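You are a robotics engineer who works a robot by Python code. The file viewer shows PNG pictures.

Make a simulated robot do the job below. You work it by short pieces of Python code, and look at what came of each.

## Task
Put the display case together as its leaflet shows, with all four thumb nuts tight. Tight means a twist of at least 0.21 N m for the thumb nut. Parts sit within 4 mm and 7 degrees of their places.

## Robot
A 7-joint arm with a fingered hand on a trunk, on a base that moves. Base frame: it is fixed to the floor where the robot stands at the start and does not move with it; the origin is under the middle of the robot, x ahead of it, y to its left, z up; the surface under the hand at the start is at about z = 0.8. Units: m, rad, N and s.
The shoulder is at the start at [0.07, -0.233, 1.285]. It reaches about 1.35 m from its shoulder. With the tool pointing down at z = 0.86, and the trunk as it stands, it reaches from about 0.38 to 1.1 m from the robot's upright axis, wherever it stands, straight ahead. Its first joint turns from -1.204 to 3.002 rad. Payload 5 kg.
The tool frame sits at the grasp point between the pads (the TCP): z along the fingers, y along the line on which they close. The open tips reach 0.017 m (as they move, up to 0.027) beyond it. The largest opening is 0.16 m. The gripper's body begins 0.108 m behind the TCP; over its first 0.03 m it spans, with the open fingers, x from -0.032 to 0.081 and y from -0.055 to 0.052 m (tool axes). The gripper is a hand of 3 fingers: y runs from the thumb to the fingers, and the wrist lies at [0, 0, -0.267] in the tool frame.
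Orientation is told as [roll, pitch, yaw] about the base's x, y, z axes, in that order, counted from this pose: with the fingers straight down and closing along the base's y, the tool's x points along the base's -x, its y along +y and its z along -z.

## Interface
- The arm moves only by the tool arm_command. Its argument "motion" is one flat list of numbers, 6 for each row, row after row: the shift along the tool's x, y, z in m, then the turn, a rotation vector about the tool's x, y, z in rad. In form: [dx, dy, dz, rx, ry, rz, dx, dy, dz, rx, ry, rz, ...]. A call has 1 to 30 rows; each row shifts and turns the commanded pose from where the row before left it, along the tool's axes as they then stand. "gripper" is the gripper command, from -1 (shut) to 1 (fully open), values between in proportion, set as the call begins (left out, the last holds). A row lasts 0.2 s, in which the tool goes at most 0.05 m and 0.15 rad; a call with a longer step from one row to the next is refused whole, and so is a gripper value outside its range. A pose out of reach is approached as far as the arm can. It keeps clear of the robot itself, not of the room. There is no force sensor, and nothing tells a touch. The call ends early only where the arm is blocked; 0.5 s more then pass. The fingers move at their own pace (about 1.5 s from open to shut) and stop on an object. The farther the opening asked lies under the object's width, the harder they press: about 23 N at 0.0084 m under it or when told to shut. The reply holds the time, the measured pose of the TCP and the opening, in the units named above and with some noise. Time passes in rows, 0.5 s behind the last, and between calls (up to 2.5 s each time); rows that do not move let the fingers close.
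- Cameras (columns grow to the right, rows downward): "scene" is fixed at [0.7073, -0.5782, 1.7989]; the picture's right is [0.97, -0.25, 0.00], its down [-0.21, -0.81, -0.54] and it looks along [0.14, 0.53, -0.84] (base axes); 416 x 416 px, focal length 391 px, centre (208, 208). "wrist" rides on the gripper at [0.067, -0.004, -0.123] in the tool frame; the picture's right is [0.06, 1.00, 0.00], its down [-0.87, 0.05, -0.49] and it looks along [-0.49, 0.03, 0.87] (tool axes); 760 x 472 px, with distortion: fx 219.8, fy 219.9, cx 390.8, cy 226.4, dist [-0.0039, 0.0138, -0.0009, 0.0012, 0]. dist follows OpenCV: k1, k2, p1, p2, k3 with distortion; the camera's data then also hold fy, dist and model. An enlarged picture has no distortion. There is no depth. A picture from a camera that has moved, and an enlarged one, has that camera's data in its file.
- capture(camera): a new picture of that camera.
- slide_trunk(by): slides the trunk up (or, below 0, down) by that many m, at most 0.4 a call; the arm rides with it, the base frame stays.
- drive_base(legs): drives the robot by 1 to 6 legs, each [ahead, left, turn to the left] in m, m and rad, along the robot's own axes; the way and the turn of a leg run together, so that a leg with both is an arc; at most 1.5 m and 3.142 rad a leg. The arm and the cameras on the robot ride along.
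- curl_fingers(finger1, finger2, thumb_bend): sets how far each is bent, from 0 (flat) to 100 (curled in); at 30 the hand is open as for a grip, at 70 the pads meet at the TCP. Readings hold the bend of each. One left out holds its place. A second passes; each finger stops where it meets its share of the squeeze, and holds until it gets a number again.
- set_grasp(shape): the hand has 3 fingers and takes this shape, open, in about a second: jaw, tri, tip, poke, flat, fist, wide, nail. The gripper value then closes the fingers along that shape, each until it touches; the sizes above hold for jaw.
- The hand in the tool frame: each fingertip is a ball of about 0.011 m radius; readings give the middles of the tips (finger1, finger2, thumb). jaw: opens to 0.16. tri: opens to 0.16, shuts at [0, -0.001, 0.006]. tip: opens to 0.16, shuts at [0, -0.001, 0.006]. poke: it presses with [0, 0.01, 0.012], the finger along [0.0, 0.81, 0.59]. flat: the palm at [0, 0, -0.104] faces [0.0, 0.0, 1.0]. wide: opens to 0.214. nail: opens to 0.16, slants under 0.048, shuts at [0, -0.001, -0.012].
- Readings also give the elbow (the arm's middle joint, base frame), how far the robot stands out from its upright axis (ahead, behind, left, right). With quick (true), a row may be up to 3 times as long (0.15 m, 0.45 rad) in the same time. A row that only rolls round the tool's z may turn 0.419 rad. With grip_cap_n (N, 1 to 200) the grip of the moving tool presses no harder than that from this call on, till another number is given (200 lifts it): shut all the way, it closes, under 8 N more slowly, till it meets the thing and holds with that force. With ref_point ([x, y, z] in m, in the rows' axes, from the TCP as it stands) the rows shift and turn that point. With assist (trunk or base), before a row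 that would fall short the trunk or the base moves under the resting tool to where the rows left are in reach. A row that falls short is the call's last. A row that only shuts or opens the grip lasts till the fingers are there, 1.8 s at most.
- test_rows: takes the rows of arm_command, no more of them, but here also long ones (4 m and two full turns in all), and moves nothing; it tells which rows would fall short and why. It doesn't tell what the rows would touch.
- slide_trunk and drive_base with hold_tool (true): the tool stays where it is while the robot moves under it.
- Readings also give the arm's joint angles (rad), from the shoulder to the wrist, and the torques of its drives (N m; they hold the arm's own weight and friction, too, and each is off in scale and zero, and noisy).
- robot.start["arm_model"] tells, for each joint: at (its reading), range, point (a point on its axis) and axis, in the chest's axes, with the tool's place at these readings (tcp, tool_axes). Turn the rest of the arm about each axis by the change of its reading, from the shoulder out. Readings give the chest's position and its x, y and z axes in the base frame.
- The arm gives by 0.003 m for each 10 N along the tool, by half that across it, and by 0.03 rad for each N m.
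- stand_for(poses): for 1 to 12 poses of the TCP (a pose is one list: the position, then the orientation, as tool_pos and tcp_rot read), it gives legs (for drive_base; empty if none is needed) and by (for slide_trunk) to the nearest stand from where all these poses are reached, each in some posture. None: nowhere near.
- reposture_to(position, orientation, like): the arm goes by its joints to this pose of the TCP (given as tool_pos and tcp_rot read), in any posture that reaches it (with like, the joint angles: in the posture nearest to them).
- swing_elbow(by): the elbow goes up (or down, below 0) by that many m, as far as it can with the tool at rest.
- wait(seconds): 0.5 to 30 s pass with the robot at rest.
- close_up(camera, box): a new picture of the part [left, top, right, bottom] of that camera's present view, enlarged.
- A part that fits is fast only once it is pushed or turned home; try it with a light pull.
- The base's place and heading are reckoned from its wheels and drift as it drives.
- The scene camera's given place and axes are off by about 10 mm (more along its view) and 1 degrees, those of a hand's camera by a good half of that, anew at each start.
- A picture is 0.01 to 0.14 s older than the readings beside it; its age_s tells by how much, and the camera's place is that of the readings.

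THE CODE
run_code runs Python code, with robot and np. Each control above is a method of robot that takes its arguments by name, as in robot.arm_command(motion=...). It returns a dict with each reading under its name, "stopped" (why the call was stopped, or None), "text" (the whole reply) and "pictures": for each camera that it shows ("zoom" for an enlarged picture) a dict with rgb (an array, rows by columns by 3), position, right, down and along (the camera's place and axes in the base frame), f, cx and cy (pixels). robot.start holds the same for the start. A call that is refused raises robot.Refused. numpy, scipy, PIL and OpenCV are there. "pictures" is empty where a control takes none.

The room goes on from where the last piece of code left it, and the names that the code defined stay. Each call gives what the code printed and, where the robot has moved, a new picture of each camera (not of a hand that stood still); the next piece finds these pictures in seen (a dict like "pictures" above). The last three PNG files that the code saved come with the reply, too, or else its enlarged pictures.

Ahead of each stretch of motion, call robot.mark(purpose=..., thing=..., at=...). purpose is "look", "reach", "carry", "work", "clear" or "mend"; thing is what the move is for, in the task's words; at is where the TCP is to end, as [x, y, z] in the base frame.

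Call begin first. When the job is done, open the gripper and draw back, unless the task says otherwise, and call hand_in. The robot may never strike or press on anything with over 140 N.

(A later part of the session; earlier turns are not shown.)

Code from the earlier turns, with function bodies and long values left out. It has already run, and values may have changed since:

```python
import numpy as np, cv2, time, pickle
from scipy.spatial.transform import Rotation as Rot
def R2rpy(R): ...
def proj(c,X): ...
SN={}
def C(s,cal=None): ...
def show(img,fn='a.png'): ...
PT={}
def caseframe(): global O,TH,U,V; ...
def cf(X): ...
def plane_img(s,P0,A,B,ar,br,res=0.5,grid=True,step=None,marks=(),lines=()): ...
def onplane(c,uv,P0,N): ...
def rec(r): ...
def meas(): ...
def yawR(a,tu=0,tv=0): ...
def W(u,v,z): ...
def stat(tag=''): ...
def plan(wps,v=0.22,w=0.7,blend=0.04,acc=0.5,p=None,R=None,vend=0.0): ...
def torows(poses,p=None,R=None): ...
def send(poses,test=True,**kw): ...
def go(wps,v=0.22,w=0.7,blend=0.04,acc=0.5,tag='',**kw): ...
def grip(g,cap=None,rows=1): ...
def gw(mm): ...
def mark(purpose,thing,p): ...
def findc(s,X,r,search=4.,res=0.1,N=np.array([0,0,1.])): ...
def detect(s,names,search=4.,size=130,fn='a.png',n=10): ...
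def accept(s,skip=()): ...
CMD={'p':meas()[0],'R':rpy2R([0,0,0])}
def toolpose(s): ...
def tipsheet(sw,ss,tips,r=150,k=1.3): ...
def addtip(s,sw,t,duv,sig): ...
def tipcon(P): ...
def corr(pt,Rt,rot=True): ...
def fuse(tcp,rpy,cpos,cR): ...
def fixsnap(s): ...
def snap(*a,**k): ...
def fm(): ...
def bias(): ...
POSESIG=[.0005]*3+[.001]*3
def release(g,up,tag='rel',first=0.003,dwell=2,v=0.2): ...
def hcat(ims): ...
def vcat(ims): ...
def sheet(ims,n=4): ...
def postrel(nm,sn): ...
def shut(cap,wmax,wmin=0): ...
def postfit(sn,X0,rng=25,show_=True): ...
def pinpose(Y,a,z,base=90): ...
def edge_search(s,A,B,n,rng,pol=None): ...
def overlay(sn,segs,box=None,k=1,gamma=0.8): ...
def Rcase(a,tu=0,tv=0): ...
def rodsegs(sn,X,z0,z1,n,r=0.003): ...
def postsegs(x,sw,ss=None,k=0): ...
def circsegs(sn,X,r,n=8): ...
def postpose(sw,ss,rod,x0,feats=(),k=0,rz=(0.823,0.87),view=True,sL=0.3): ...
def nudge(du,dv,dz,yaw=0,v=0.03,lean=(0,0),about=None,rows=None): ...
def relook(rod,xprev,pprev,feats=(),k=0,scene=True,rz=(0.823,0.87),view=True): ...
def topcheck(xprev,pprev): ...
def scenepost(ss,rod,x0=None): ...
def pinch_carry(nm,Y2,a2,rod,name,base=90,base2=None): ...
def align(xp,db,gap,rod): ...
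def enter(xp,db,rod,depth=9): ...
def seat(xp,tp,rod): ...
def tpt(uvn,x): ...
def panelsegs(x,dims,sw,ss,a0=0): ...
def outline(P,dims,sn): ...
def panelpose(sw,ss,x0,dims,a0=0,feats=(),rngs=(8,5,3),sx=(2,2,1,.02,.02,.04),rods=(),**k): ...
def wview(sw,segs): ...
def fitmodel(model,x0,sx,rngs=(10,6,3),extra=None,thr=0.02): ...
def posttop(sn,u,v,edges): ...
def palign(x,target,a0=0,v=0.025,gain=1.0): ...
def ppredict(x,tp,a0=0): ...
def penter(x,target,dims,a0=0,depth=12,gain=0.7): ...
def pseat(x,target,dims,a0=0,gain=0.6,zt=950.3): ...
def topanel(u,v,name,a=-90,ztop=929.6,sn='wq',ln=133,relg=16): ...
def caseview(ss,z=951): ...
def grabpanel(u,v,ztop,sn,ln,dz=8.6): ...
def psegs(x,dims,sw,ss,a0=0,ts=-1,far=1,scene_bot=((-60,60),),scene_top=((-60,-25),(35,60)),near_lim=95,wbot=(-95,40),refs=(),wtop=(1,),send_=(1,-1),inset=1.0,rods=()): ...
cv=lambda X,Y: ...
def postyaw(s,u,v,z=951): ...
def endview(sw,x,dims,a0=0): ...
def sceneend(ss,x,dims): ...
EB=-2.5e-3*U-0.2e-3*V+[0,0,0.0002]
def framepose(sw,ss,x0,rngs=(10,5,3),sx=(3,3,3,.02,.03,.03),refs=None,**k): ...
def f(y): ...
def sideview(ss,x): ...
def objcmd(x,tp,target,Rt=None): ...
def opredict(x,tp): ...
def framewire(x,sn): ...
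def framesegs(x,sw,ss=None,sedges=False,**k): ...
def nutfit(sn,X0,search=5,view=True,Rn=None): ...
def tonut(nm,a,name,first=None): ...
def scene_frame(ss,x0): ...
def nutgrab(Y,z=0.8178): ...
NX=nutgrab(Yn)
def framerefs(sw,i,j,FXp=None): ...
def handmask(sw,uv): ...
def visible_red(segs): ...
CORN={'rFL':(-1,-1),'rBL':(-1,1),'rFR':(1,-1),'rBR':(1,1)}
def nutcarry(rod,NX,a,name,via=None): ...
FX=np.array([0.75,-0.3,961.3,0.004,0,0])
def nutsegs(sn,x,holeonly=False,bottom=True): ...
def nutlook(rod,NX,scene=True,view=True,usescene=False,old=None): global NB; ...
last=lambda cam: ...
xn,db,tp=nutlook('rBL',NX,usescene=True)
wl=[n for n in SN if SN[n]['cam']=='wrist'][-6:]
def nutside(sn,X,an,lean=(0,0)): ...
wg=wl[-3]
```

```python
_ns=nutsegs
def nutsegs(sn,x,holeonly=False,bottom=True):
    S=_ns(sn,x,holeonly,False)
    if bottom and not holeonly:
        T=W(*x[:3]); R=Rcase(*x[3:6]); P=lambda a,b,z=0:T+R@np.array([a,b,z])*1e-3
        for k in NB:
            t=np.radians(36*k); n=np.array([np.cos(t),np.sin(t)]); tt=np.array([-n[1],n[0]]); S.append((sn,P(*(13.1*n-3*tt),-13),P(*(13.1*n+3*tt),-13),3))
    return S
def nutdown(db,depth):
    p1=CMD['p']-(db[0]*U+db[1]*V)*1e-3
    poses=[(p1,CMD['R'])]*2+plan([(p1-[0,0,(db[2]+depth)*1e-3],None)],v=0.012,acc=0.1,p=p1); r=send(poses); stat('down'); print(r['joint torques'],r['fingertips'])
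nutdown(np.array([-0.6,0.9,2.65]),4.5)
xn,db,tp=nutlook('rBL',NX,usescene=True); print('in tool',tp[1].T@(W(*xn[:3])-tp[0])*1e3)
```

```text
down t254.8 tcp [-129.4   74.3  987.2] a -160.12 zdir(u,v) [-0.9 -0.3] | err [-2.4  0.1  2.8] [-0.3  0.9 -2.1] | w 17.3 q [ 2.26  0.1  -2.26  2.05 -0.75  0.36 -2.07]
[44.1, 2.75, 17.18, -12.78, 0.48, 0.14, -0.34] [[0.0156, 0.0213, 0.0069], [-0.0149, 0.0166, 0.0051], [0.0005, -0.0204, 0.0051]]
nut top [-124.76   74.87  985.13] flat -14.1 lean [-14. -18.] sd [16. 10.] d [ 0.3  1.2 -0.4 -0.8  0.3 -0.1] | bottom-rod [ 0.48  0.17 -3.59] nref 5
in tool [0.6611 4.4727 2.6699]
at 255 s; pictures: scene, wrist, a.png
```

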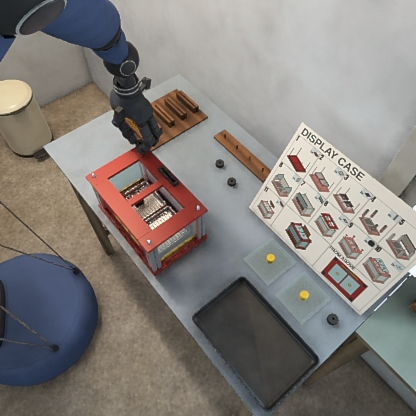

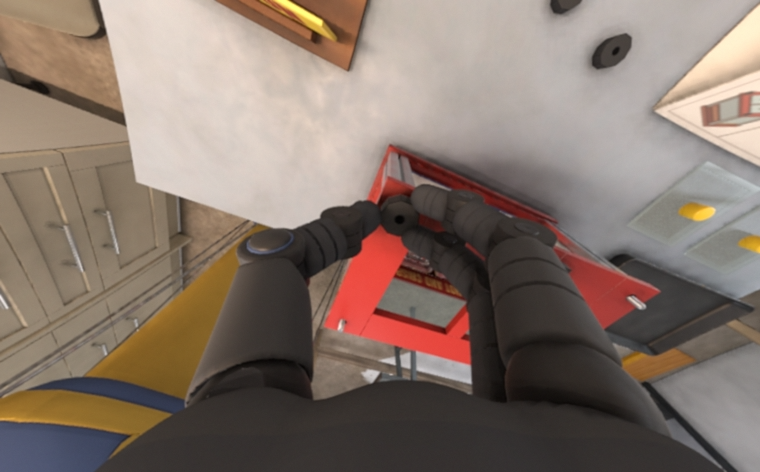

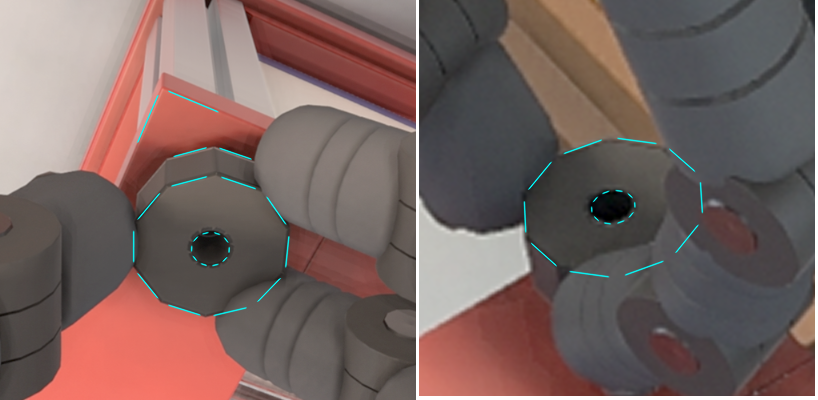

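```python
def rollrows(ang,step=0.41):
    s=np.sign(ang); A=abs(ang)
    if A<0.9: n=max(1,int(np.ceil(A/0.15))); return [s*A/n]*n
    n=int(np.ceil((A-0.0)/step))+1; w=np.ones(n); w[0]=w[-1]=0.5
    return list(s*A*w/w.sum())
def roll(ang,ref=(0,0),pre=(),step=0.41,post=(),**kw):
    """ang>0: clockwise seen from above. pre/post: rows before/after"""
    rows=[list(r) for r in pre]+[[0,0,0,0,0,float(a)] for a in rollrows(ang,step)]+[list(r) for r in post]
    rp=np.array([ref[0],ref[1],0.]); 
    if np.any(rp): kw['ref_point']=[float(x) for x in rp]
    r=rec(robot.arm_command(motion=[float(x) for x in np.ravel(rows)],**kw))
    c=CMD['p']+CMD['R']@rp; R=CMD['R']
    for q in rows: c=c+R@np.array(q[:3],float); R=R@Rot.from_rotvec(q[3:]).as_matrix()
    CMD['p'],CMD['R']=c-R@rp,R; stat('roll'); print('   tq',r['joint torques'],np.round(np.array(r['fingertips'])*1e3,1).tolist()); return r
mark('work','first thumb nut',W(-125,75,979))
try: r=roll(4.75,(0.0007,0.0044),pre=[(0,0,0.0012,0,0,0)])
except robot.Refused as e: print(e)
xn,db,tp=nutlook('rBL',tp[1].T@(W(*xn[:3])-tp[0]),usescene=False); print('in tool',tp[1].T@(W(*xn[:3])-tp[0])*1e3)
```

```text
roll t258.2 tcp [-123.6   71.7  985. ] a -72.29 zdir(u,v) [-2.9 -0.9] | err [-2.6 -0.7  1.8] [-0.9  2.9 -2.3] | w 17.3 q [ 1.93  0.27 -1.87  2.03 -1.24  0.22  2.56]
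   tq [50.63, 1.22, 25.99, -12.75, -0.57, -0.8, -0.38] [[15.4, 19.3, 5.9], [-14.7, 15.8, 5.0], [0.5, -20.4, 5.1]]
nut top [-124.19   74.85  980.95] flat 1.3 lean [14. 33.] sd [10. 15.] d [-0.4  0.9 -0.3 -0.7 -0.3  0.1] | bottom-rod [ 0.62 -0.68 -7.78] nref 17
in tool [0.2894 4.1995 3.7566]
at 258 s; pictures: scene, wrist, a.png
```

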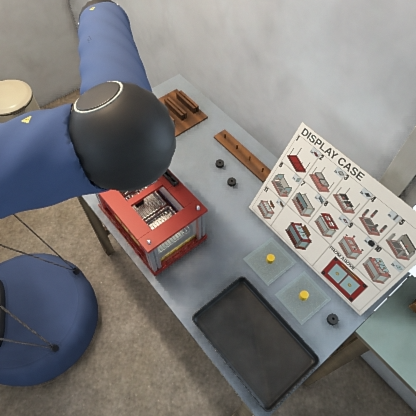

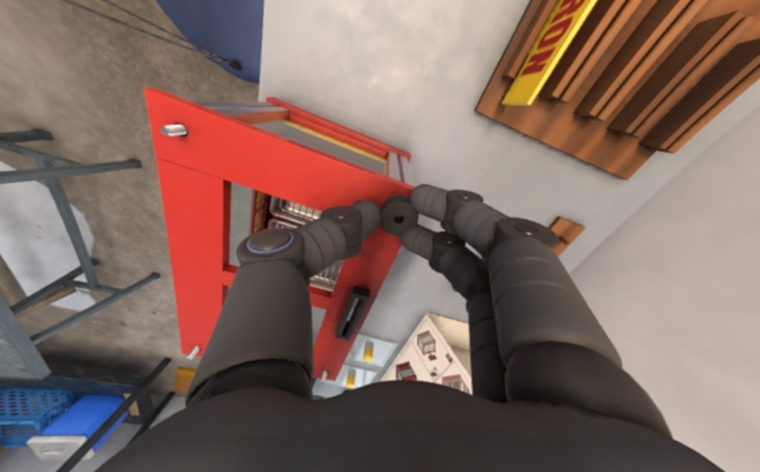

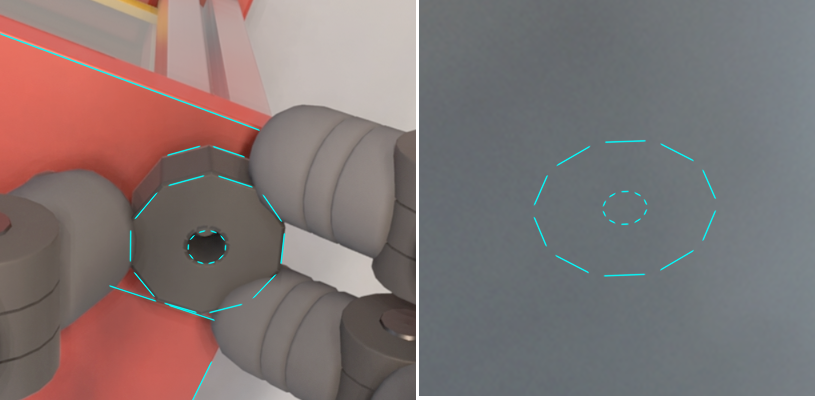

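```python
def rewind(rod,ang,z=0.9800,ny=0.0035,cap=15):
    p,R=fm(); rel=R.T@(np.r_[PT[rod][:2],p[2]]-p)      # rod axis in tool axes
    pre=[(0,0,0,0,0,0)]*2+[(rel[0],rel[1]-ny,p[2]-z,0,0,0)]
    r=roll(-ang,(0,ny),pre=pre,gripper=gw(40),grip_cap_n=cap)
    return r
def nutangle(rod,view=False):
    sw='w%d'%(len(SN)+100); snap(sw,'wrist',(335,165,461,265),S=5); p,R=fm()
    best=None
    Y,an,ap,im=nutfit(sw,np.r_[PT[rod][:2],NZ[0]],4,Rn=13.25)
    c=C(sw); d=Y-c['pos']; dh=d[:2]; t=((PT[rod]-c['pos'])[:2]@dh)/(dh@dh); z=c['pos'][2]+t*d[2]
    ah=np.degrees(R2rpy(R)[2]-TH); x=R.T@(c['pos']+t*d-p)
    print('   nut flat %.0f'%an,'rel hand %.1f'%((an-ah+18)%36-18),'z %.1f'%(z*1e3),'in tool',np.round(x*1e3,1)); return an,z,x,im
NZ=[0.981]
rewind('rBL',5.2)
an,z,x,im=nutangle('rBL'); show(im)
```

```text
roll t263.1 tcp [-128.1   73.8  980. ] a -134.28 zdir(u,v) [ 0.7 -0.7] | err [-3.  -0.1  0.8] [-0.7 -0.7 -1.1] | w 39.5 q [ 2.25  0.1  -2.26  2.05 -0.75  0.35 -2.52]
   tq [46.23, 4.63, 18.47, -14.25, -0.46, -0.21, -0.59] [[15.5, 30.9, 7.2], [-14.6, 30.5, 5.6], [-0.3, -32.5, 4.7]]
   nut flat 0 rel hand -9.7 z 980.1 in tool [-0.1  3.7  0.3]
at 263 s; pictures: scene, wrist, a.png
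```

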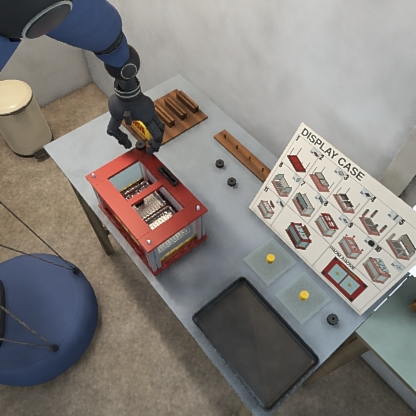

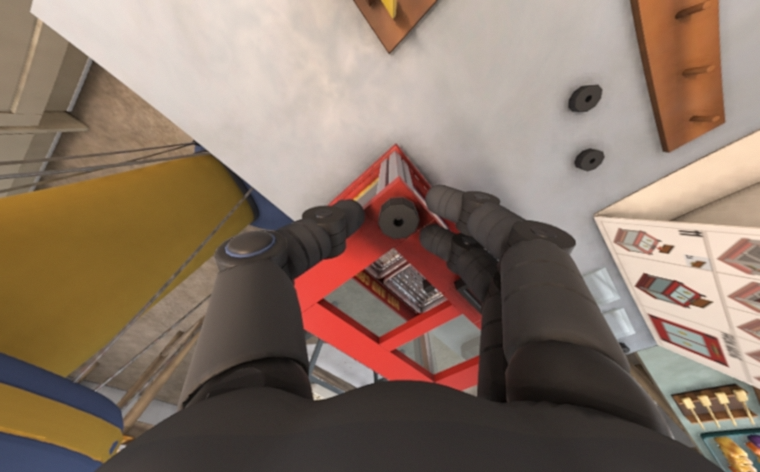

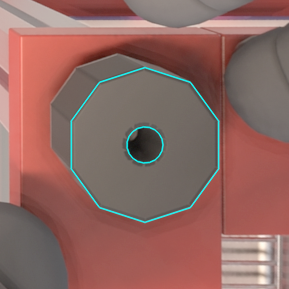

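```python
def scenez(rod,z0):
    ss='s%d'%(len(SN)+100); X=np.r_[PT[rod][:2],z0]; uv=proj(C('s0'),X)/6; snap(ss,'scene',(uv[0]-34,uv[1]-34,uv[0]+35,uv[1]+35))
    Y,im,q,d=findc(ss,X,3.25,4); c=C(ss); dd=Y-c['pos']; dh=dd[:2]; t=((X-c['pos'])[:2]@dh)/(dh@dh); Z=c['pos']+t*dd
    print('   scene z %.1f'%(Z[2]*1e3),'miss',np.round(cf(Z)[:2]*1e3-cf(X)[:2]*1e3,2)); return Z[2],im
z,im=scenez('rBL',0.9805)
def tq(n=4):
    v=[rec(robot.wait(seconds=0.5))['joint torques'][6] for i in range(n)]; print('   j7 torque',v,'mean %.2f'%np.mean(v)); return np.mean(v)
r=roll(0.15,(0,0.0035),post=[(0,0,0,0,0,0)]*5,gripper=-1.0,grip_cap_n=15)
r=roll(2.0,(0,0.0035),pre=[(0,0,0.0005,0,0,0)])
an,z,x,im2=nutangle('rBL'); show(hcat([im,im2]))
```

```text
scene z 980.7 miss [-0.04 -0.09]
roll t264.7 tcp [-128.    74.2  980.1] a -142.76 zdir(u,v) [-2.2 -0.4] | err [-2.6 -0.1  0.9] [-0.4  2.2  0.9] | w 17.8 q [ 2.23  0.11 -2.25  2.05 -0.78  0.34 -2.38]
   tq [46.91, 3.8, 19.8, -12.83, -0.4, -0.11, -0.33] [[15.1, 19.0, 7.0], [-15.1, 19.5, 5.5], [-0.3, -20.0, 5.0]]
roll t266.6 tcp [-125.7   79.2  980.6] a 102.29 zdir(u,v) [ 1.1 -4.9] | err [-2.4 -0.6  1.9] [-4.9 -1.1 -5.3] | w 16.9 q [ 2.08  0.2  -2.06  2.02 -1.02  0.3  -0.45]
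   tq [49.98, 2.31, 23.75, -14.42, -0.71, -0.33, -0.26] [[15.1, 19.0, 7.0], [-15.1, 19.5, 5.5], [0.0, -19.9, 4.2]]
   nut flat -5 rel hand 0.7 z 979.4 in tool [-0.2  4.   0.9]
at 267 s; pictures: scene, wrist, a.png
```

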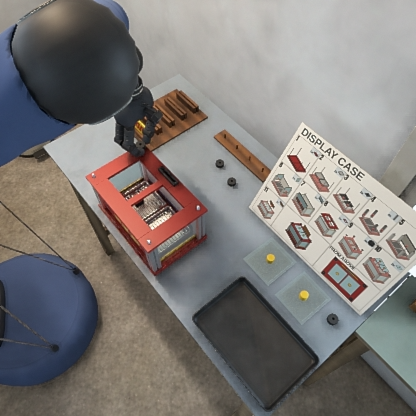

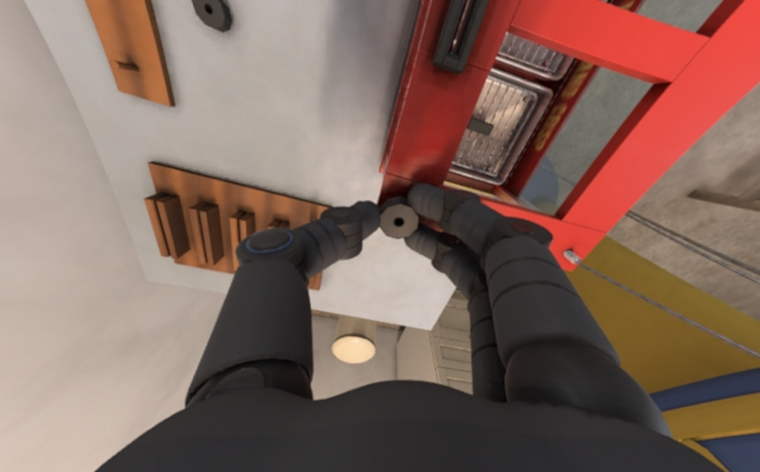

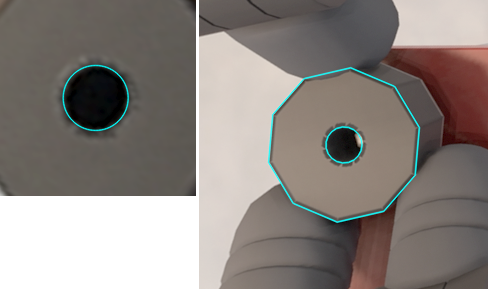

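```python
NZ=[0.9785]
r=roll(1.6,(0,0.0037),pre=[(0,0,0.0007,0,0,0)])
an,z,x,im=nutangle('rBL')
r=roll(1.5,(0,0.0037))
an,z,x,im2=nutangle('rBL'); show(hcat([im,im2]))
```

```text
roll t268.3 tcp [-122.    75.7  978.8] a 10.34 zdir(u,v) [-1.  -0.2] | err [-3.1 -1.2  0.8] [ -0.2   1.  -10.3] | w 17.7 q [ 1.98  0.25 -1.94  2.02 -1.17  0.24  1.12]
   tq [50.15, 3.61, 25.51, -14.69, -0.02, -1.6, -0.43] [[15.0, 19.4, 6.2], [-15.1, 19.5, 5.5], [-0.3, -18.9, 3.9]]
   nut flat 10 rel hand -0.3 z 979.8 in tool [ 0.3  4.4 -0.2]
roll t269.8 tcp [-124.9   72.6  979.4] a -75.26 zdir(u,v) [-2.6 -1.7] | err [-3.4  0.   1.4] [-1.7  2.6 -4.3] | w 17.7 q [ 1.94  0.26 -1.89  2.03 -1.22  0.22  2.62]
   tq [49.95, 1.11, 24.15, -13.47, -1.2, -0.41, -0.38] [[15.0, 19.4, 6.2], [-15.1, 19.5, 5.5], [-0.7, -20.3, 4.0]]
   nut flat -4 rel hand -0.7 z 980.1 in tool [ 0.2  4.  -0.4]
at 270 s; pictures: scene, wrist, a.png
```

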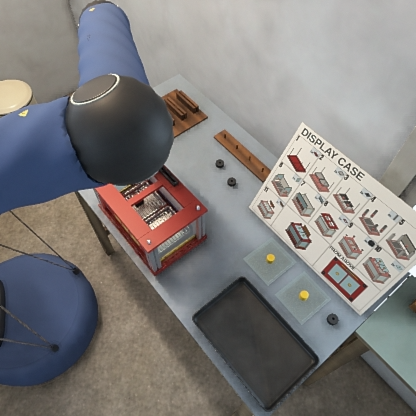

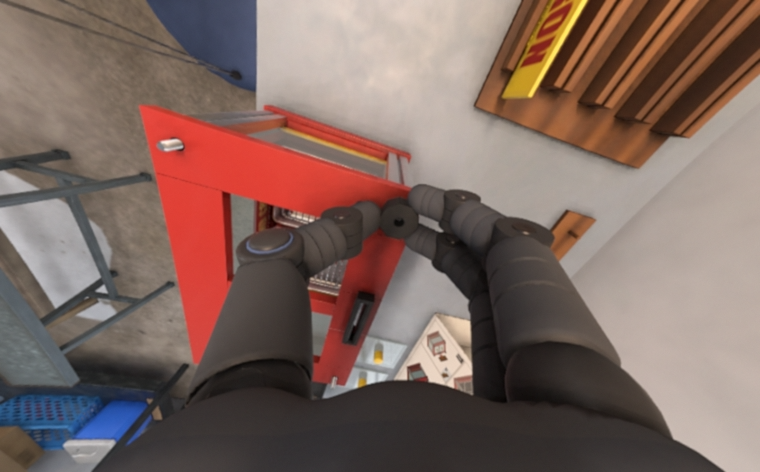

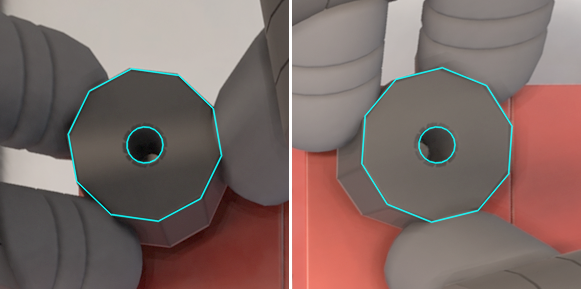

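```python
rewind('rBL',np.radians(288),z=0.9795,ny=0.0038)
z,im=scenez('rBL',0.9795); an,z,x,im2=nutangle('rBL'); show(hcat([im,im2]))
```

```text
roll t274.9 tcp [-128.3   73.2  980.5] a -147.11 zdir(u,v) [ 1.9 -1.1] | err [-2.7 -0.3  2.7] [-1.1 -1.9 -1.6] | w 41.4 q [ 2.25  0.1  -2.26  2.05 -0.75  0.35 -2.3 ]
   tq [43.85, 4.61, 16.01, -14.56, -0.32, -0.34, -0.16] [[15.2, 29.7, 5.6], [-14.7, 30.2, 6.5], [0.3, -32.1, 5.3]]
   scene z 980.0 miss [-0.03 -0.07]
   nut flat -2 rel hand 1.1 z 979.6 in tool [0.9 5.  0.7]
at 275 s; pictures: scene, wrist, a.png
```

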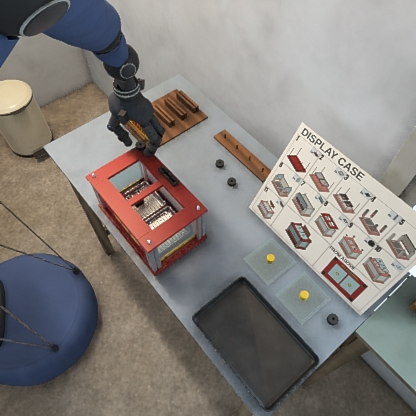

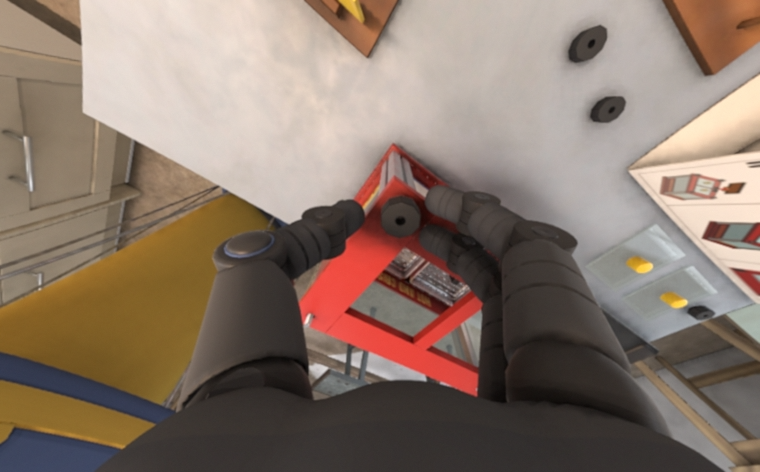

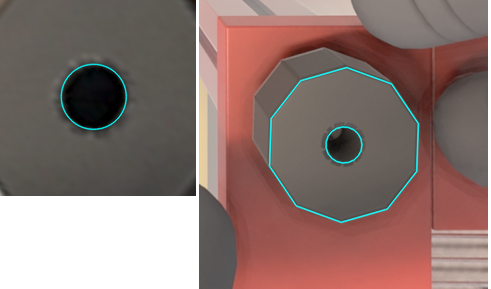

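```python
def turn(rod,ang,ny=0.0038,cap=15,close=True,dz=0.0):
    pre=[]
    if close:
        p,R=fm(); rel=R.T@(np.r_[PT[rod][:2],p[2]]-p); pre=[(0.6*rel[0],0.6*(rel[1]-ny),dz,0,0,0)]+[(0,0,0,0,0,0)]*3
    r=roll(ang,(0,ny),pre=pre,**(dict(gripper=-1.0,grip_cap_n=cap) if close else {}))
    return r
turn('rBL',np.radians(288),dz=-0.0004); NZ=[0.979]
an,z,x,im2=nutangle('rBL')
rewind('rBL',np.radians(288),z=0.9805,ny=0.0038)
z,im=scenez('rBL',0.979); an,z,x,im3=nutangle('rBL'); show(hcat([im,im2,im3]))
```

```text
roll t280.4 tcp [-123.9   71.4  979.4] a -75.32 zdir(u,v) [0.5 2.2] | err [-2.3 -0.9  1.2] [ 2.2 -0.5 -5.3] | w 18.5 q [ 1.96  0.26 -1.91  2.03 -1.2   0.23  2.63]
   tq [48.88, -0.55, 22.96, -11.48, -0.75, -0.42, -0.38] [[14.9, 20.1, 5.9], [-15.0, 18.0, 6.0], [0.5, -18.6, 4.8]]
   nut flat 3 rel hand 6.4 z 979.7 in tool [ 0.6  4.5 -0.2]
roll t285.4 tcp [-130.2   73.4  980.3] a -147.34 zdir(u,v) [-2.5 -1.6] | err [-3.9 -0.5  1.1] [-1.6  2.5 -5.6] | w 41.2 q [ 2.25  0.1  -2.26  2.05 -0.75  0.35 -2.29]
   tq [45.6, 4.15, 17.49, -13.4, -0.3, -0.22, -0.29] [[14.8, 31.1, 5.6], [-14.8, 31.2, 5.6], [0.2, -31.3, 4.7]]
   scene z 979.2 miss [-0.04 -0.08]
   nut flat -1 rel hand 2.4 z 976.6 in tool [-1.   5.7  4.5]
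at 285 s; pictures: scene, wrist, a.png
```

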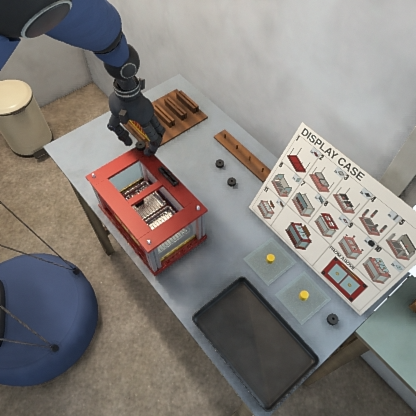

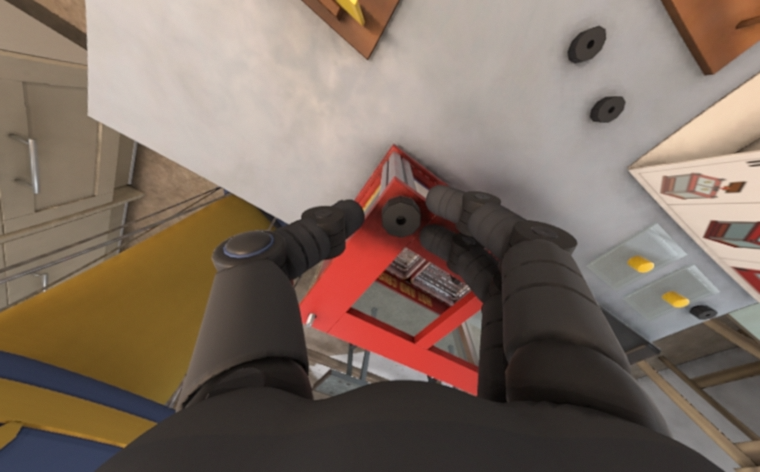

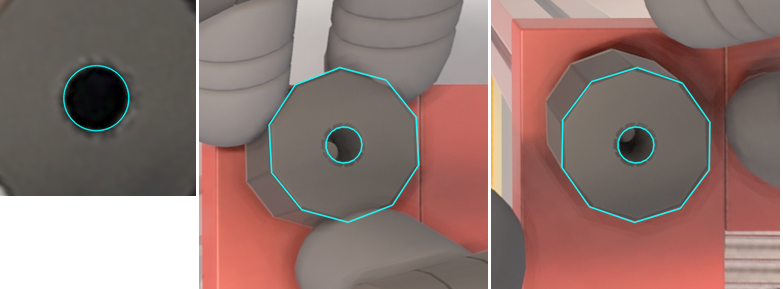

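```python
def stroke(rod,zexp,ang=288,zh=0.9803,scene=True,cap=15):
    NZ[0]=zexp
    turn(rod,np.radians(ang),cap=cap); an,z,x,im2=nutangle(rod)
    rewind(rod,np.radians(ang),z=zh,ny=0.0038,cap=cap)
    if scene: z,im=scenez(rod,zexp); return z,hcat([im,im2])
    return z,im2
z,im=stroke('rBL',0.9784); show(im)
```

```text
roll t289.4 tcp [-123.6   73.8  981.3] a -75.49 zdir(u,v) [-4.6 -2.2] | err [-2.8  1.4  2.1] [-2.2  4.6 -8.3] | w 15.0 q [ 1.96  0.26 -1.91  2.03 -1.2   0.23  2.62]
   tq [50.02, 3.03, 23.73, -11.3, -1.67, -0.39, -0.36] [[14.9, 17.7, 5.6], [-15.4, 18.8, 7.1], [0.4, -19.0, 5.1]]
   nut flat -15 rel hand -11.5 z 980.0 in tool [1.2 3.7 1. ]
roll t295.0 tcp [-127.6   73.3  980.3] a -147.40 zdir(u,v) [ 1.4 -0.3] | err [-1.8  0.5  1.7] [-0.3 -1.4 -6.6] | w 41.2 q [ 2.25  0.1  -2.26  2.05 -0.75  0.35 -2.29]
   tq [43.23, 3.25, 16.34, -14.35, -0.33, -0.19, -0.38] [[15.4, 31.6, 5.7], [-14.8, 29.8, 6.7], [0.0, -31.9, 5.0]]
   scene z 978.5 miss [-0.03 -0.06]
at 295 s; pictures: scene, wrist, a.png
```

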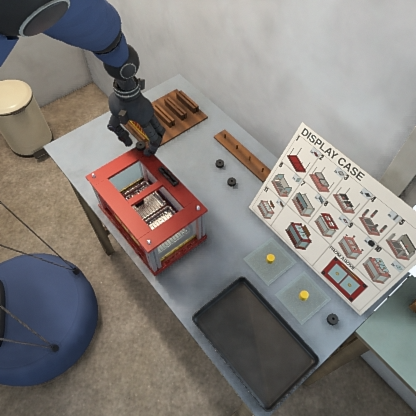

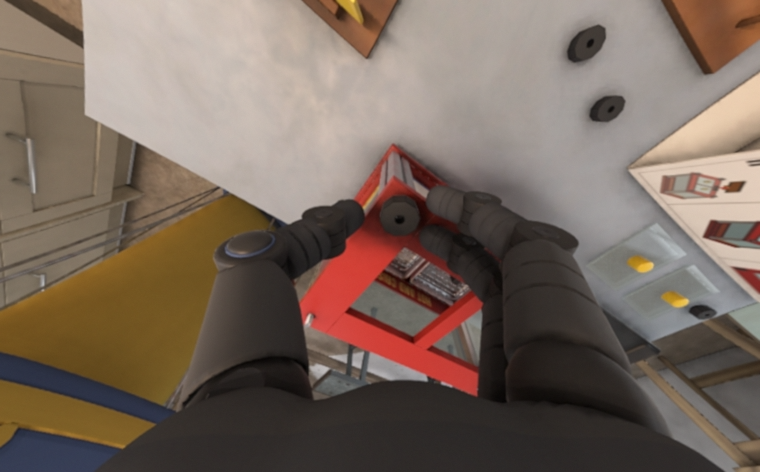

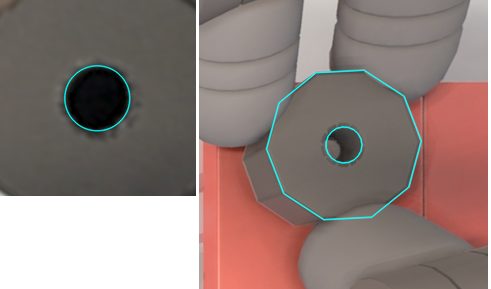

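```python
def regrip(rod,cap=15,ny=0.0038,z=None):
    an,zz,x,im=nutangle(rod); p,R=fm(); ah=np.degrees(R2rpy(R)[2]-TH); rel=(an-ah+18)%36-18
    r_=R.T@(np.r_[PT[rod][:2],p[2]]-p); dz=0 if z is None else p[2]-z
    ang=-np.radians(rel); n=max(1,int(np.ceil(abs(ang)/0.15)))
    rows=[(0.7*r_[0]/n,0.7*(r_[1]-ny)/n,dz/n,0,0,ang/n)]*n
    rp=np.array([0,ny,0.]); r=rec(robot.arm_command(motion=[float(v) for v in np.ravel(rows+[(0,)*6]*4)],ref_point=[0,ny,0],gripper=-1.0,grip_cap_n=cap))
    c=CMD['p']+CMD['R']@rp; Rr=CMD['R']
    for q in rows: c=c+Rr@np.array(q[:3],float); Rr=Rr@Rot.from_rotvec(q[3:]).as_matrix()
    CMD['p'],CMD['R']=c-Rr@rp,Rr; stat('regrip'); print('   tq',r['joint torques'],np.round(np.array(r['fingertips'])*1e3,1).tolist())
NZ=[0.9783]
regrip('rBL',z=0.9798); ims=[]
an,z,x,im=nutangle('rBL'); rel0=(an-np.degrees(R2rpy(fm()[1])[2]-TH)+18)%36-18
for k in range(3):
    r=roll(1.6,(0,0.0038)); an,z,x,im=nutangle('rBL'); ims.append(im)
    rel=(an-np.degrees(R2rpy(fm()[1])[2]-TH)+18)%36-18
    if abs(rel-rel0)>3 or abs(r['joint torques'][6]+0.36)>0.3: break
show(hcat(ims))
```

```text
nut flat -14 rel hand -10.6 z 978.1 in tool [0.9 4.6 2.3]
regrip t296.7 tcp [-129.7   73.6  980.5] a -157.77 zdir(u,v) [-4.3 -2.8] | err [-3.4 -0.4  2.5] [-2.8  4.2 -2.3] | w 18.8 q [ 2.23  0.11 -2.24  2.05 -0.77  0.34 -2.12]
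   tq [45.28, 4.32, 18.05, -15.26, -0.64, -0.68, -0.47] [[14.8, 21.0, 6.6], [-14.7, 21.3, 5.5], [0.1, -19.9, 4.5]]
   nut flat -17 rel hand -3.2 z 979.3 in tool [0.2 4.6 1.5]
roll t298.2 tcp [-126.9   79.3  979.3] a 110.03 zdir(u,v) [-6.  -1.1] | err [-2.7  0.3  1.3] [ -1.1   6.  -11.5] | w 18.3 q [ 2.1   0.19 -2.09  2.03 -0.98  0.3  -0.57]
   tq [47.33, 2.98, 21.32, -12.19, -1.19, 0.01, -0.48] [[14.5, 18.7, 5.2], [-14.4, 19.0, 6.5], [0.5, -18.2, 4.9]]
   nut flat 3 rel hand 1.0 z 978.4 in tool [0.4 4.4 0.7]
at 298 s; pictures: scene, wrist, a.png
```

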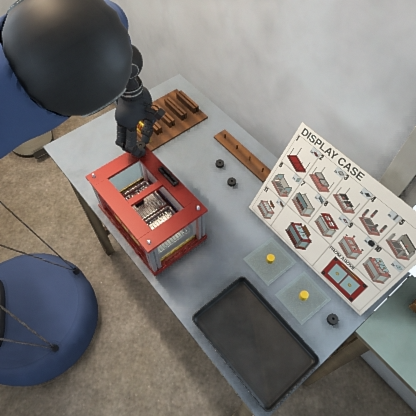

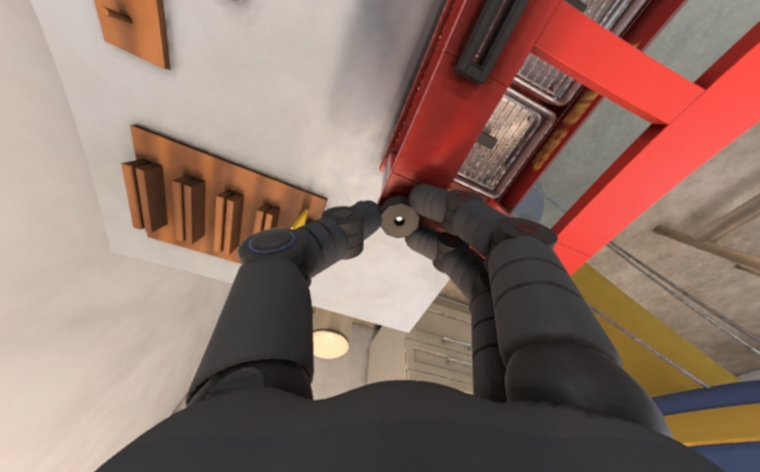

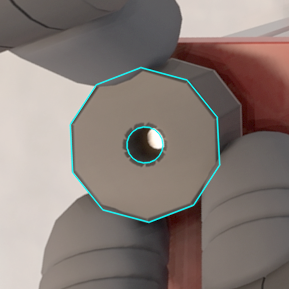

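```python
def relang(rod):
    an,z,x,im=nutangle(rod); return (an-np.degrees(R2rpy(fm()[1])[2]-TH)+18)%36-18,im
def steps(rod,angs,rel0,lim=4):
    ims=[]
    for a in angs:
        r=roll(a,(0,0.0038)); rel,im=relang(rod); ims.append(im)
        if abs(rel-rel0)>lim or abs(r['joint torques'][6]+0.36)>0.3: break
    show(hcat(ims)); return rel
rel=steps('rBL',[1.6,1.6],1.0)
```

```text
roll t299.6 tcp [-120.8   77.1  979.2] a 18.76 zdir(u,v) [-2.5 -1.9] | err [-1.5  0.4  1.2] [-1.9  2.5 -4.5] | w 16.5 q [ 2.01  0.24 -1.97  2.02 -1.13  0.26  0.98]
   tq [49.25, -0.63, 26.15, -10.73, 0.21, 0.3, -0.36] [[15.4, 17.3, 5.3], [-15.1, 18.4, 4.6], [0.3, -16.7, 3.9]]
   nut flat -15 rel hand 2.3 z 977.8 in tool [0.1 5.6 1.8]
roll t301.1 tcp [-124.3   70.1  980. ] a -73.26 zdir(u,v) [ 1.2 -0.7] | err [-2.6 -1.7  2. ] [ -0.7  -1.2 -10.5] | w 15.0 q [ 1.96  0.26 -1.91  2.03 -1.2   0.23  2.59]
   tq [48.5, 2.53, 25.44, -11.62, -0.11, -0.86, -0.28] [[15.4, 17.3, 5.3], [-15.1, 16.9, 6.2], [-0.7, -15.9, 3.6]]
   nut flat 3 rel hand 4.3 z 977.1 in tool [-0.1  5.6  2. ]
at 301 s; pictures: scene, wrist, a.png
```

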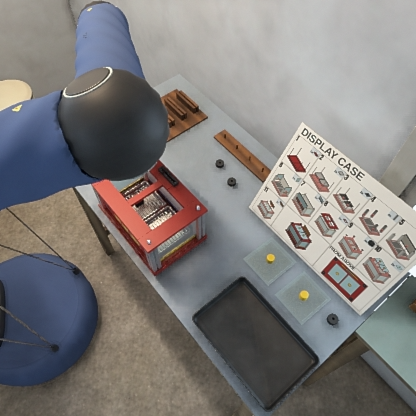

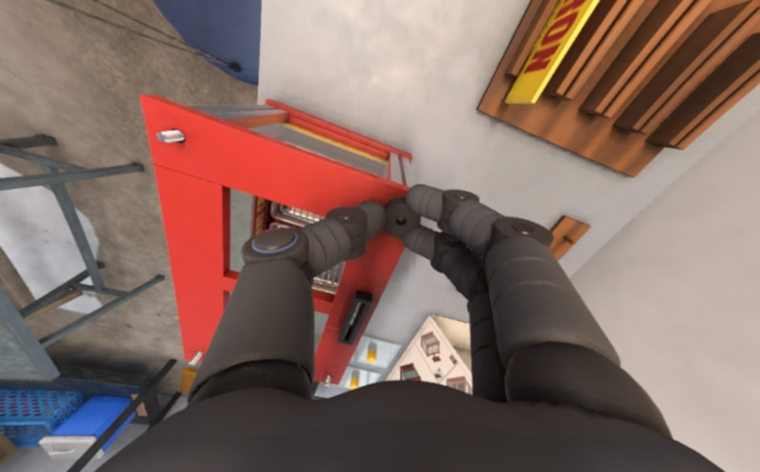

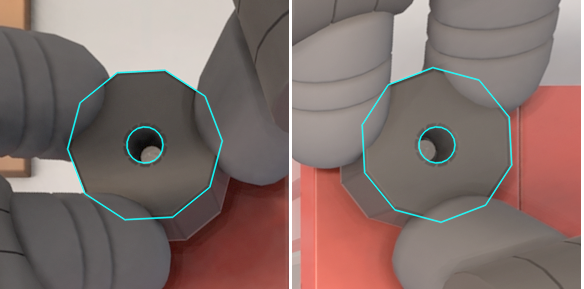

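```python
rewind('rBL',np.radians(288),z=0.9795,ny=0.0042)
z,im=scenez('rBL',0.9777)
ss=last('scene'); an,zz,x,im2=nutangle('rBL')
X=np.r_[PT['rBL'][:2],z]
def sidecrop(sn,X):
    d=C(sn)['pos']-X; d[2]=0; d/=np.linalg.norm(d); t=np.array([-d[1],d[0],0])
    im=plane_img(sn,X+d*0.0135,t,np.array([0,0,1.]),(-20,20),(-22,6),0.1,step=2); return np.uint8(255*(im/255.)**0.55)
show(hcat([im,sidecrop(ss,X),sidecrop(last('wrist'),X)]))
```

```text
roll t306.1 tcp [-128.9   73.7  980.3] a -145.05 zdir(u,v) [ 2.3 -3.3] | err [-2.4 -0.8  1.9] [-3.3 -2.3 -6.8] | w 41.7 q [ 2.26  0.09 -2.27  2.05 -0.74  0.36 -2.33]
   tq [44.41, 4.1, 16.2, -14.63, -0.27, -0.13, -0.32] [[15.1, 31.3, 6.7], [-15.1, 31.8, 6.1], [-0.7, -32.5, 3.9]]
   scene z 977.5 miss [-0.06 -0.12]
   nut flat -1 rel hand 0.0 z 977.4 in tool [-0.6  4.   2.5]
at 306 s; pictures: scene, wrist, a.png
```

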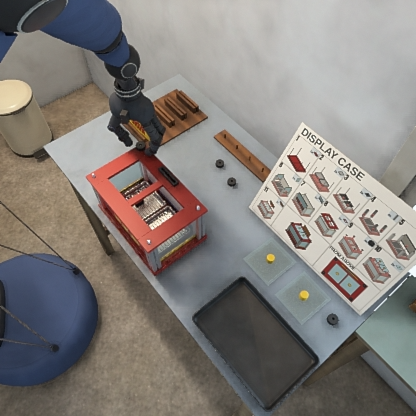

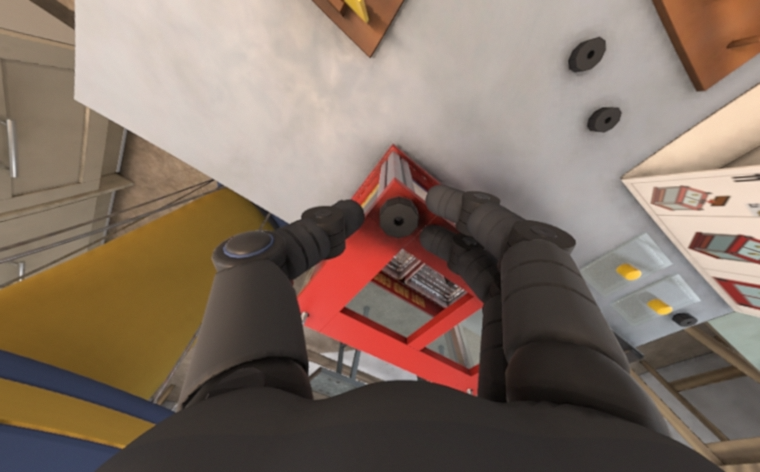

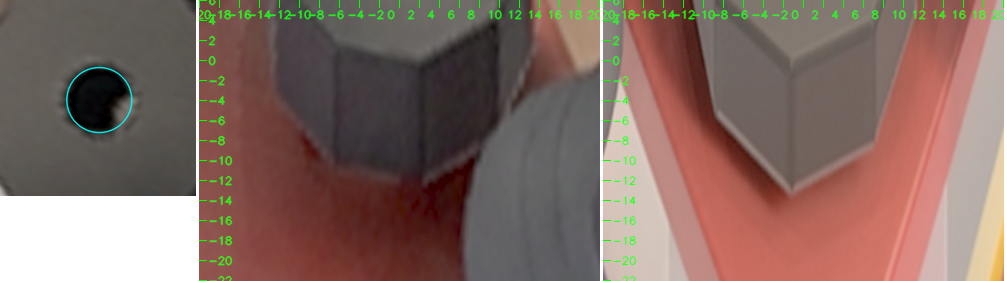

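```python
NZ=[0.9774]
regrip('rBL',z=0.9782,ny=0.004); rel0,im=relang('rBL')
rel=steps('rBL',[0.85]*5,rel0)
```

```text
nut flat -3 rel hand -2.0 z 977.5 in tool [-0.6  4.   2.4]
regrip t307.6 tcp [-128.    75.5  977.8] a -146.71 zdir(u,v) [ 3.9 -2.2] | err [-1.7  1.3  1.1] [-2.2 -3.9 -1.3] | w 20.1 q [ 2.25  0.09 -2.27  2.05 -0.74  0.35 -2.3 ]
   tq [44.7, 5.18, 16.43, -10.84, -0.82, 0.28, -0.22] [[15.4, 18.1, 6.1], [-15.6, 21.3, 5.1], [0.3, -20.7, 3.7]]
   nut flat 1 rel hand 3.8 z 977.9 in tool [-1.2  3.6  0.5]
roll t309.2 tcp [-126.9   79.1  978.2] a 164.59 zdir(u,v) [0.3 1. ] | err [-0.1  1.7  1.5] [ 1.  -0.3 -1.3] | w 18.9 q [ 2.18  0.14 -2.18  2.04 -0.86  0.32 -1.49]
   tq [43.85, 2.8, 19.09, -6.67, -0.74, 2.48, -0.45] [[14.6, 13.3, 5.3], [-14.8, 22.8, 4.6], [0.5, -19.2, 4.4]]
   nut flat 0 rel hand 15.4 z 979.6 in tool [-2.5  3.8 -1.1]
at 309 s; pictures: scene, wrist, a.png
```

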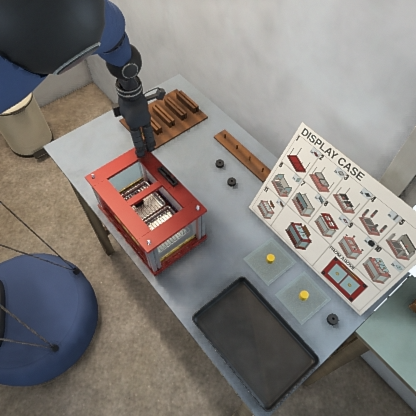

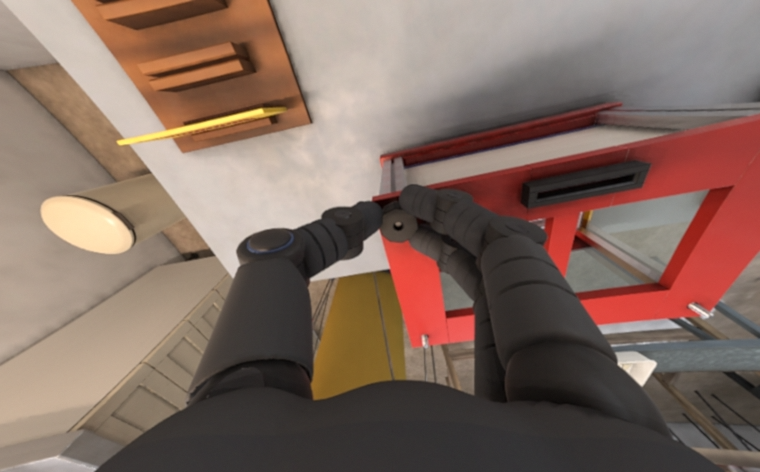

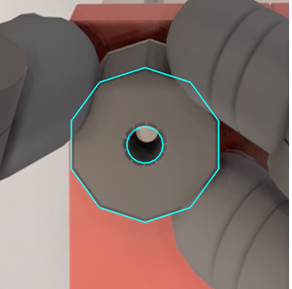

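```python
def recentre(rod,z,ny=0.0038,ang=None,w=34):
    r=rec(robot.arm_command(motion=[0.]*12,gripper=gw(w),grip_cap_n=200)); stat('open')
    an,zz,x,im=nutangle(rod); p,R=fm(); ah=np.degrees(R2rpy(R)[2]-TH); rel=(an-ah+18)%36-18
    return an,x,rel,im
def setgrip(x,rel,z,w,ny=0.0038):
    p,R=fm(); ang=-np.radians(rel); n=max(1,int(np.ceil(abs(ang)/0.15))); rp=np.array([0,ny,0.])
    rows=[(x[0]/n,(x[1]-ny)/n,(p[2]-z)/n,0,0,ang/n)]*n+[(0,)*6]*1
    r=rec(robot.arm_command(motion=[float(v) for v in np.ravel(rows)],ref_point=[0,ny,0]))
    c=CMD['p']+CMD['R']@rp; Rr=CMD['R']
    for q in rows: c=c+Rr@np.array(q[:3],float); Rr=Rr@Rot.from_rotvec(q[3:]).as_matrix()
    CMD['p'],CMD['R']=c-Rr@rp,Rr
    r=grip(gw(w),rows=3); print('   tq',r['joint torques'])
an,x,rel,im=recentre('rBL',0.9785)
z,im0=scenez('rBL',0.9774)
setgrip(x,rel,0.9786,14.5); rel0,im=relang('rBL'); t0=tq(3); show(hcat([im0,im]))
```

```text
open t310.9 tcp [-129.1   77.   979.8] a 164.47 zdir(u,v) [2.2 0.4] | err [-2.3 -0.3  3.1] [ 0.4 -2.2 -3.3] | w 38.6 q [ 2.18  0.14 -2.18  2.04 -0.86  0.33 -1.48]
   nut flat -11 rel hand 4.5 z 980.2 in tool [ 0.2  3.8 -0.4]
   scene z 974.1 miss [1.12 2.32]
grip t313.4 tcp [-129.2   76.8  978.2] a 168.77 zdir(u,v) [ 4.3 -3.9] | err [-2.3 -0.5  2.7] [-3.9 -4.3 -6.6] | w 20.6 q [ 2.18  0.13 -2.19  2.04 -0.86  0.33 -1.56]
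  tips [[15.6, 14.3, 3.8], [-15.4, 22.1, 5.2], [0.7, -18.3, 3.9]] [68.0, 65.0, 66.0]
   tq [42.47, 4.2, 17.19, -9.47, -0.57, 0.29, -0.22]
   nut flat -11 rel hand 0.2 z 981.2 in tool [-1.   3.8 -2.6]
   j7 torque [-0.41, -0.4, -0.31] mean -0.37
at 315 s; pictures: scene, wrist, a.png
```

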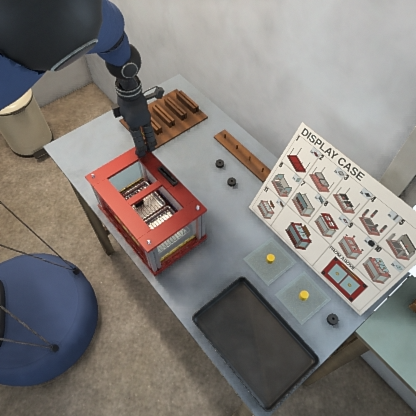

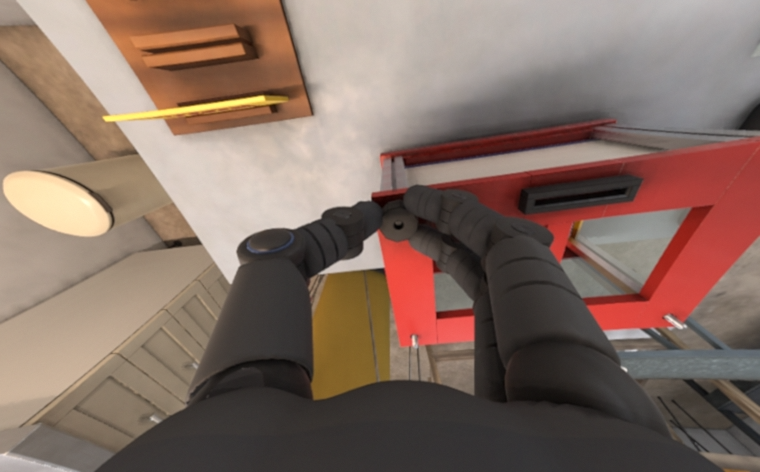

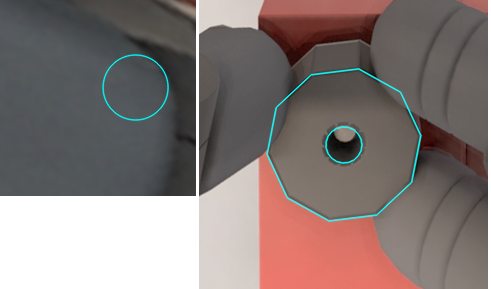

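```python
def nutangle(rod,view=False):
    sw='w%d'%(len(SN)+100); snap(sw,'wrist',(335,165,461,265),S=5); p,R=fm()
    Y,an,ap,im=nutfit(sw,np.r_[PT[rod][:2],NZ[0]],4,Rn=13.25)
    ah=np.degrees(R2rpy(R)[2]-TH); x=R.T@(Y-p)
    print('   nut flat %.0f'%an,'rel hand %.1f'%((an-ah+18)%36-18),'in tool',np.round(x*1e3,1),'off rod',np.round((cf(Y)-cf(PT[rod]))[:2]*1e3,1)); return an,Y[2],x,im
an,x,rel,im=recentre('rBL',0.9785,w=30)
setgrip(x,rel,0.9790,13.5); rel0,im=relang('rBL'); show(im)
```

```text
open t316.4 tcp [-128.9   76.6  977.6] a 168.77 zdir(u,v) [2.2 0.6] | err [-2.1 -0.7  2.1] [ 0.6 -2.2 -6.6] | w 29.5 q [ 2.18  0.13 -2.19  2.04 -0.86  0.33 -1.56]
   nut flat -12 rel hand -0.8 in tool [-1.9  4.1  0.1] off rod [-0.3 -1. ]
grip t318.8 tcp [-129.6   75.2  978.4] a 167.79 zdir(u,v) [ 1.3 -3.4] | err [-2.7 -0.3  1.4] [-3.3 -1.3 -9.6] | w 20.8 q [ 2.18  0.13 -2.19  2.04 -0.86  0.33 -1.54]
  tips [[14.6, 18.0, 4.2], [-14.7, 19.7, 4.9], [-0.1, -18.2, 4.0]] [67.0, 66.0, 66.0]
   tq [44.87, 3.55, 17.79, -11.34, -1.06, 0.29, -0.36]
   nut flat -14 rel hand -1.8 in tool [-1.2  4.3  1.4] off rod [-0.5 -2. ]
at 319 s; pictures: scene, wrist, a.png
```

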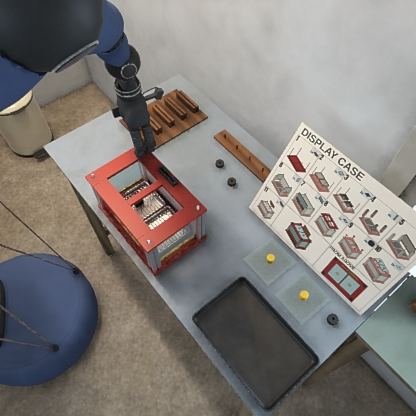

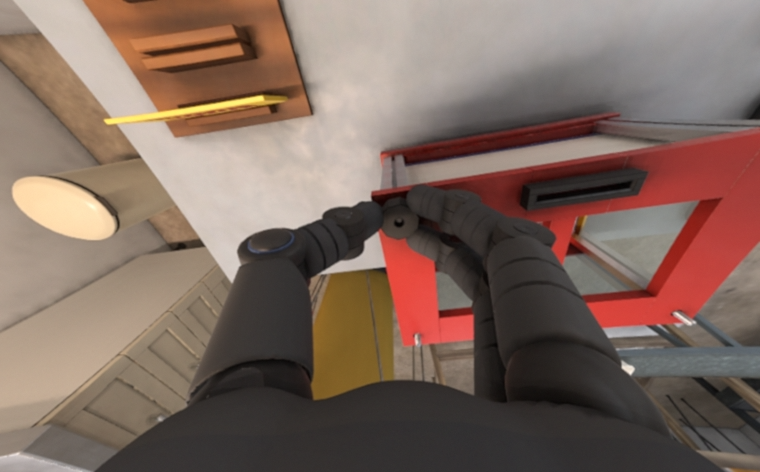

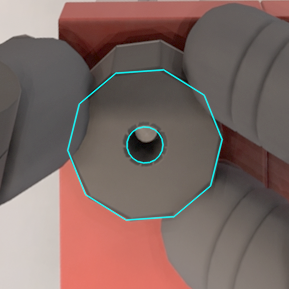

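```python
def steps(rod,angs,rel0,ref=(0,0.004),lim=4):
    ims=[]
    for a in angs:
        r=roll(a,ref); rel,im=relang(rod); ims.append(im)
        if abs(rel-rel0)>lim or abs(r['joint torques'][6]+0.36)>0.25: break
    show(hcat(ims)); return rel
rel=steps('rBL',[0.75]*5,rel0,ref=(-0.0006,0.0042))
```

```text
roll t320.2 tcp [-126.8   78.3  978.5] a 125.33 zdir(u,v) [-0.6  0.8] | err [-2.   0.5  1.5] [ 0.8  0.6 -0.7] | w 20.0 q [ 2.13  0.17 -2.12  2.03 -0.94  0.3  -0.82]
   tq [45.41, 2.63, 18.89, -12.68, -1.01, 0.25, -0.18] [[15.1, 16.7, 4.9], [-14.7, 19.7, 4.9], [-0.1, -18.2, 4.0]]
   nut flat -17 rel hand 1.7 in tool [-1.   4.1  0.8] off rod [-0.1 -1.6]
roll t321.7 tcp [-124.6   78.2  978.5] a 81.90 zdir(u,v) [-2.3 -1.7] | err [-2.9  0.2  1.5] [-1.7  2.3 -8.7] | w 19.5 q [ 2.08  0.2  -2.06  2.03 -1.02  0.29 -0.09]
   tq [46.67, 0.94, 21.59, -13.03, -0.61, -0.26, -0.27] [[14.5, 17.2, 4.7], [-14.9, 21.2, 5.3], [-0.1, -18.2, 4.0]]
   nut flat 15 rel hand 5.1 in tool [-1.2  4.5  1. ] off rod [-1.1 -1.7]
at 322 s; pictures: scene, wrist, a.png
```

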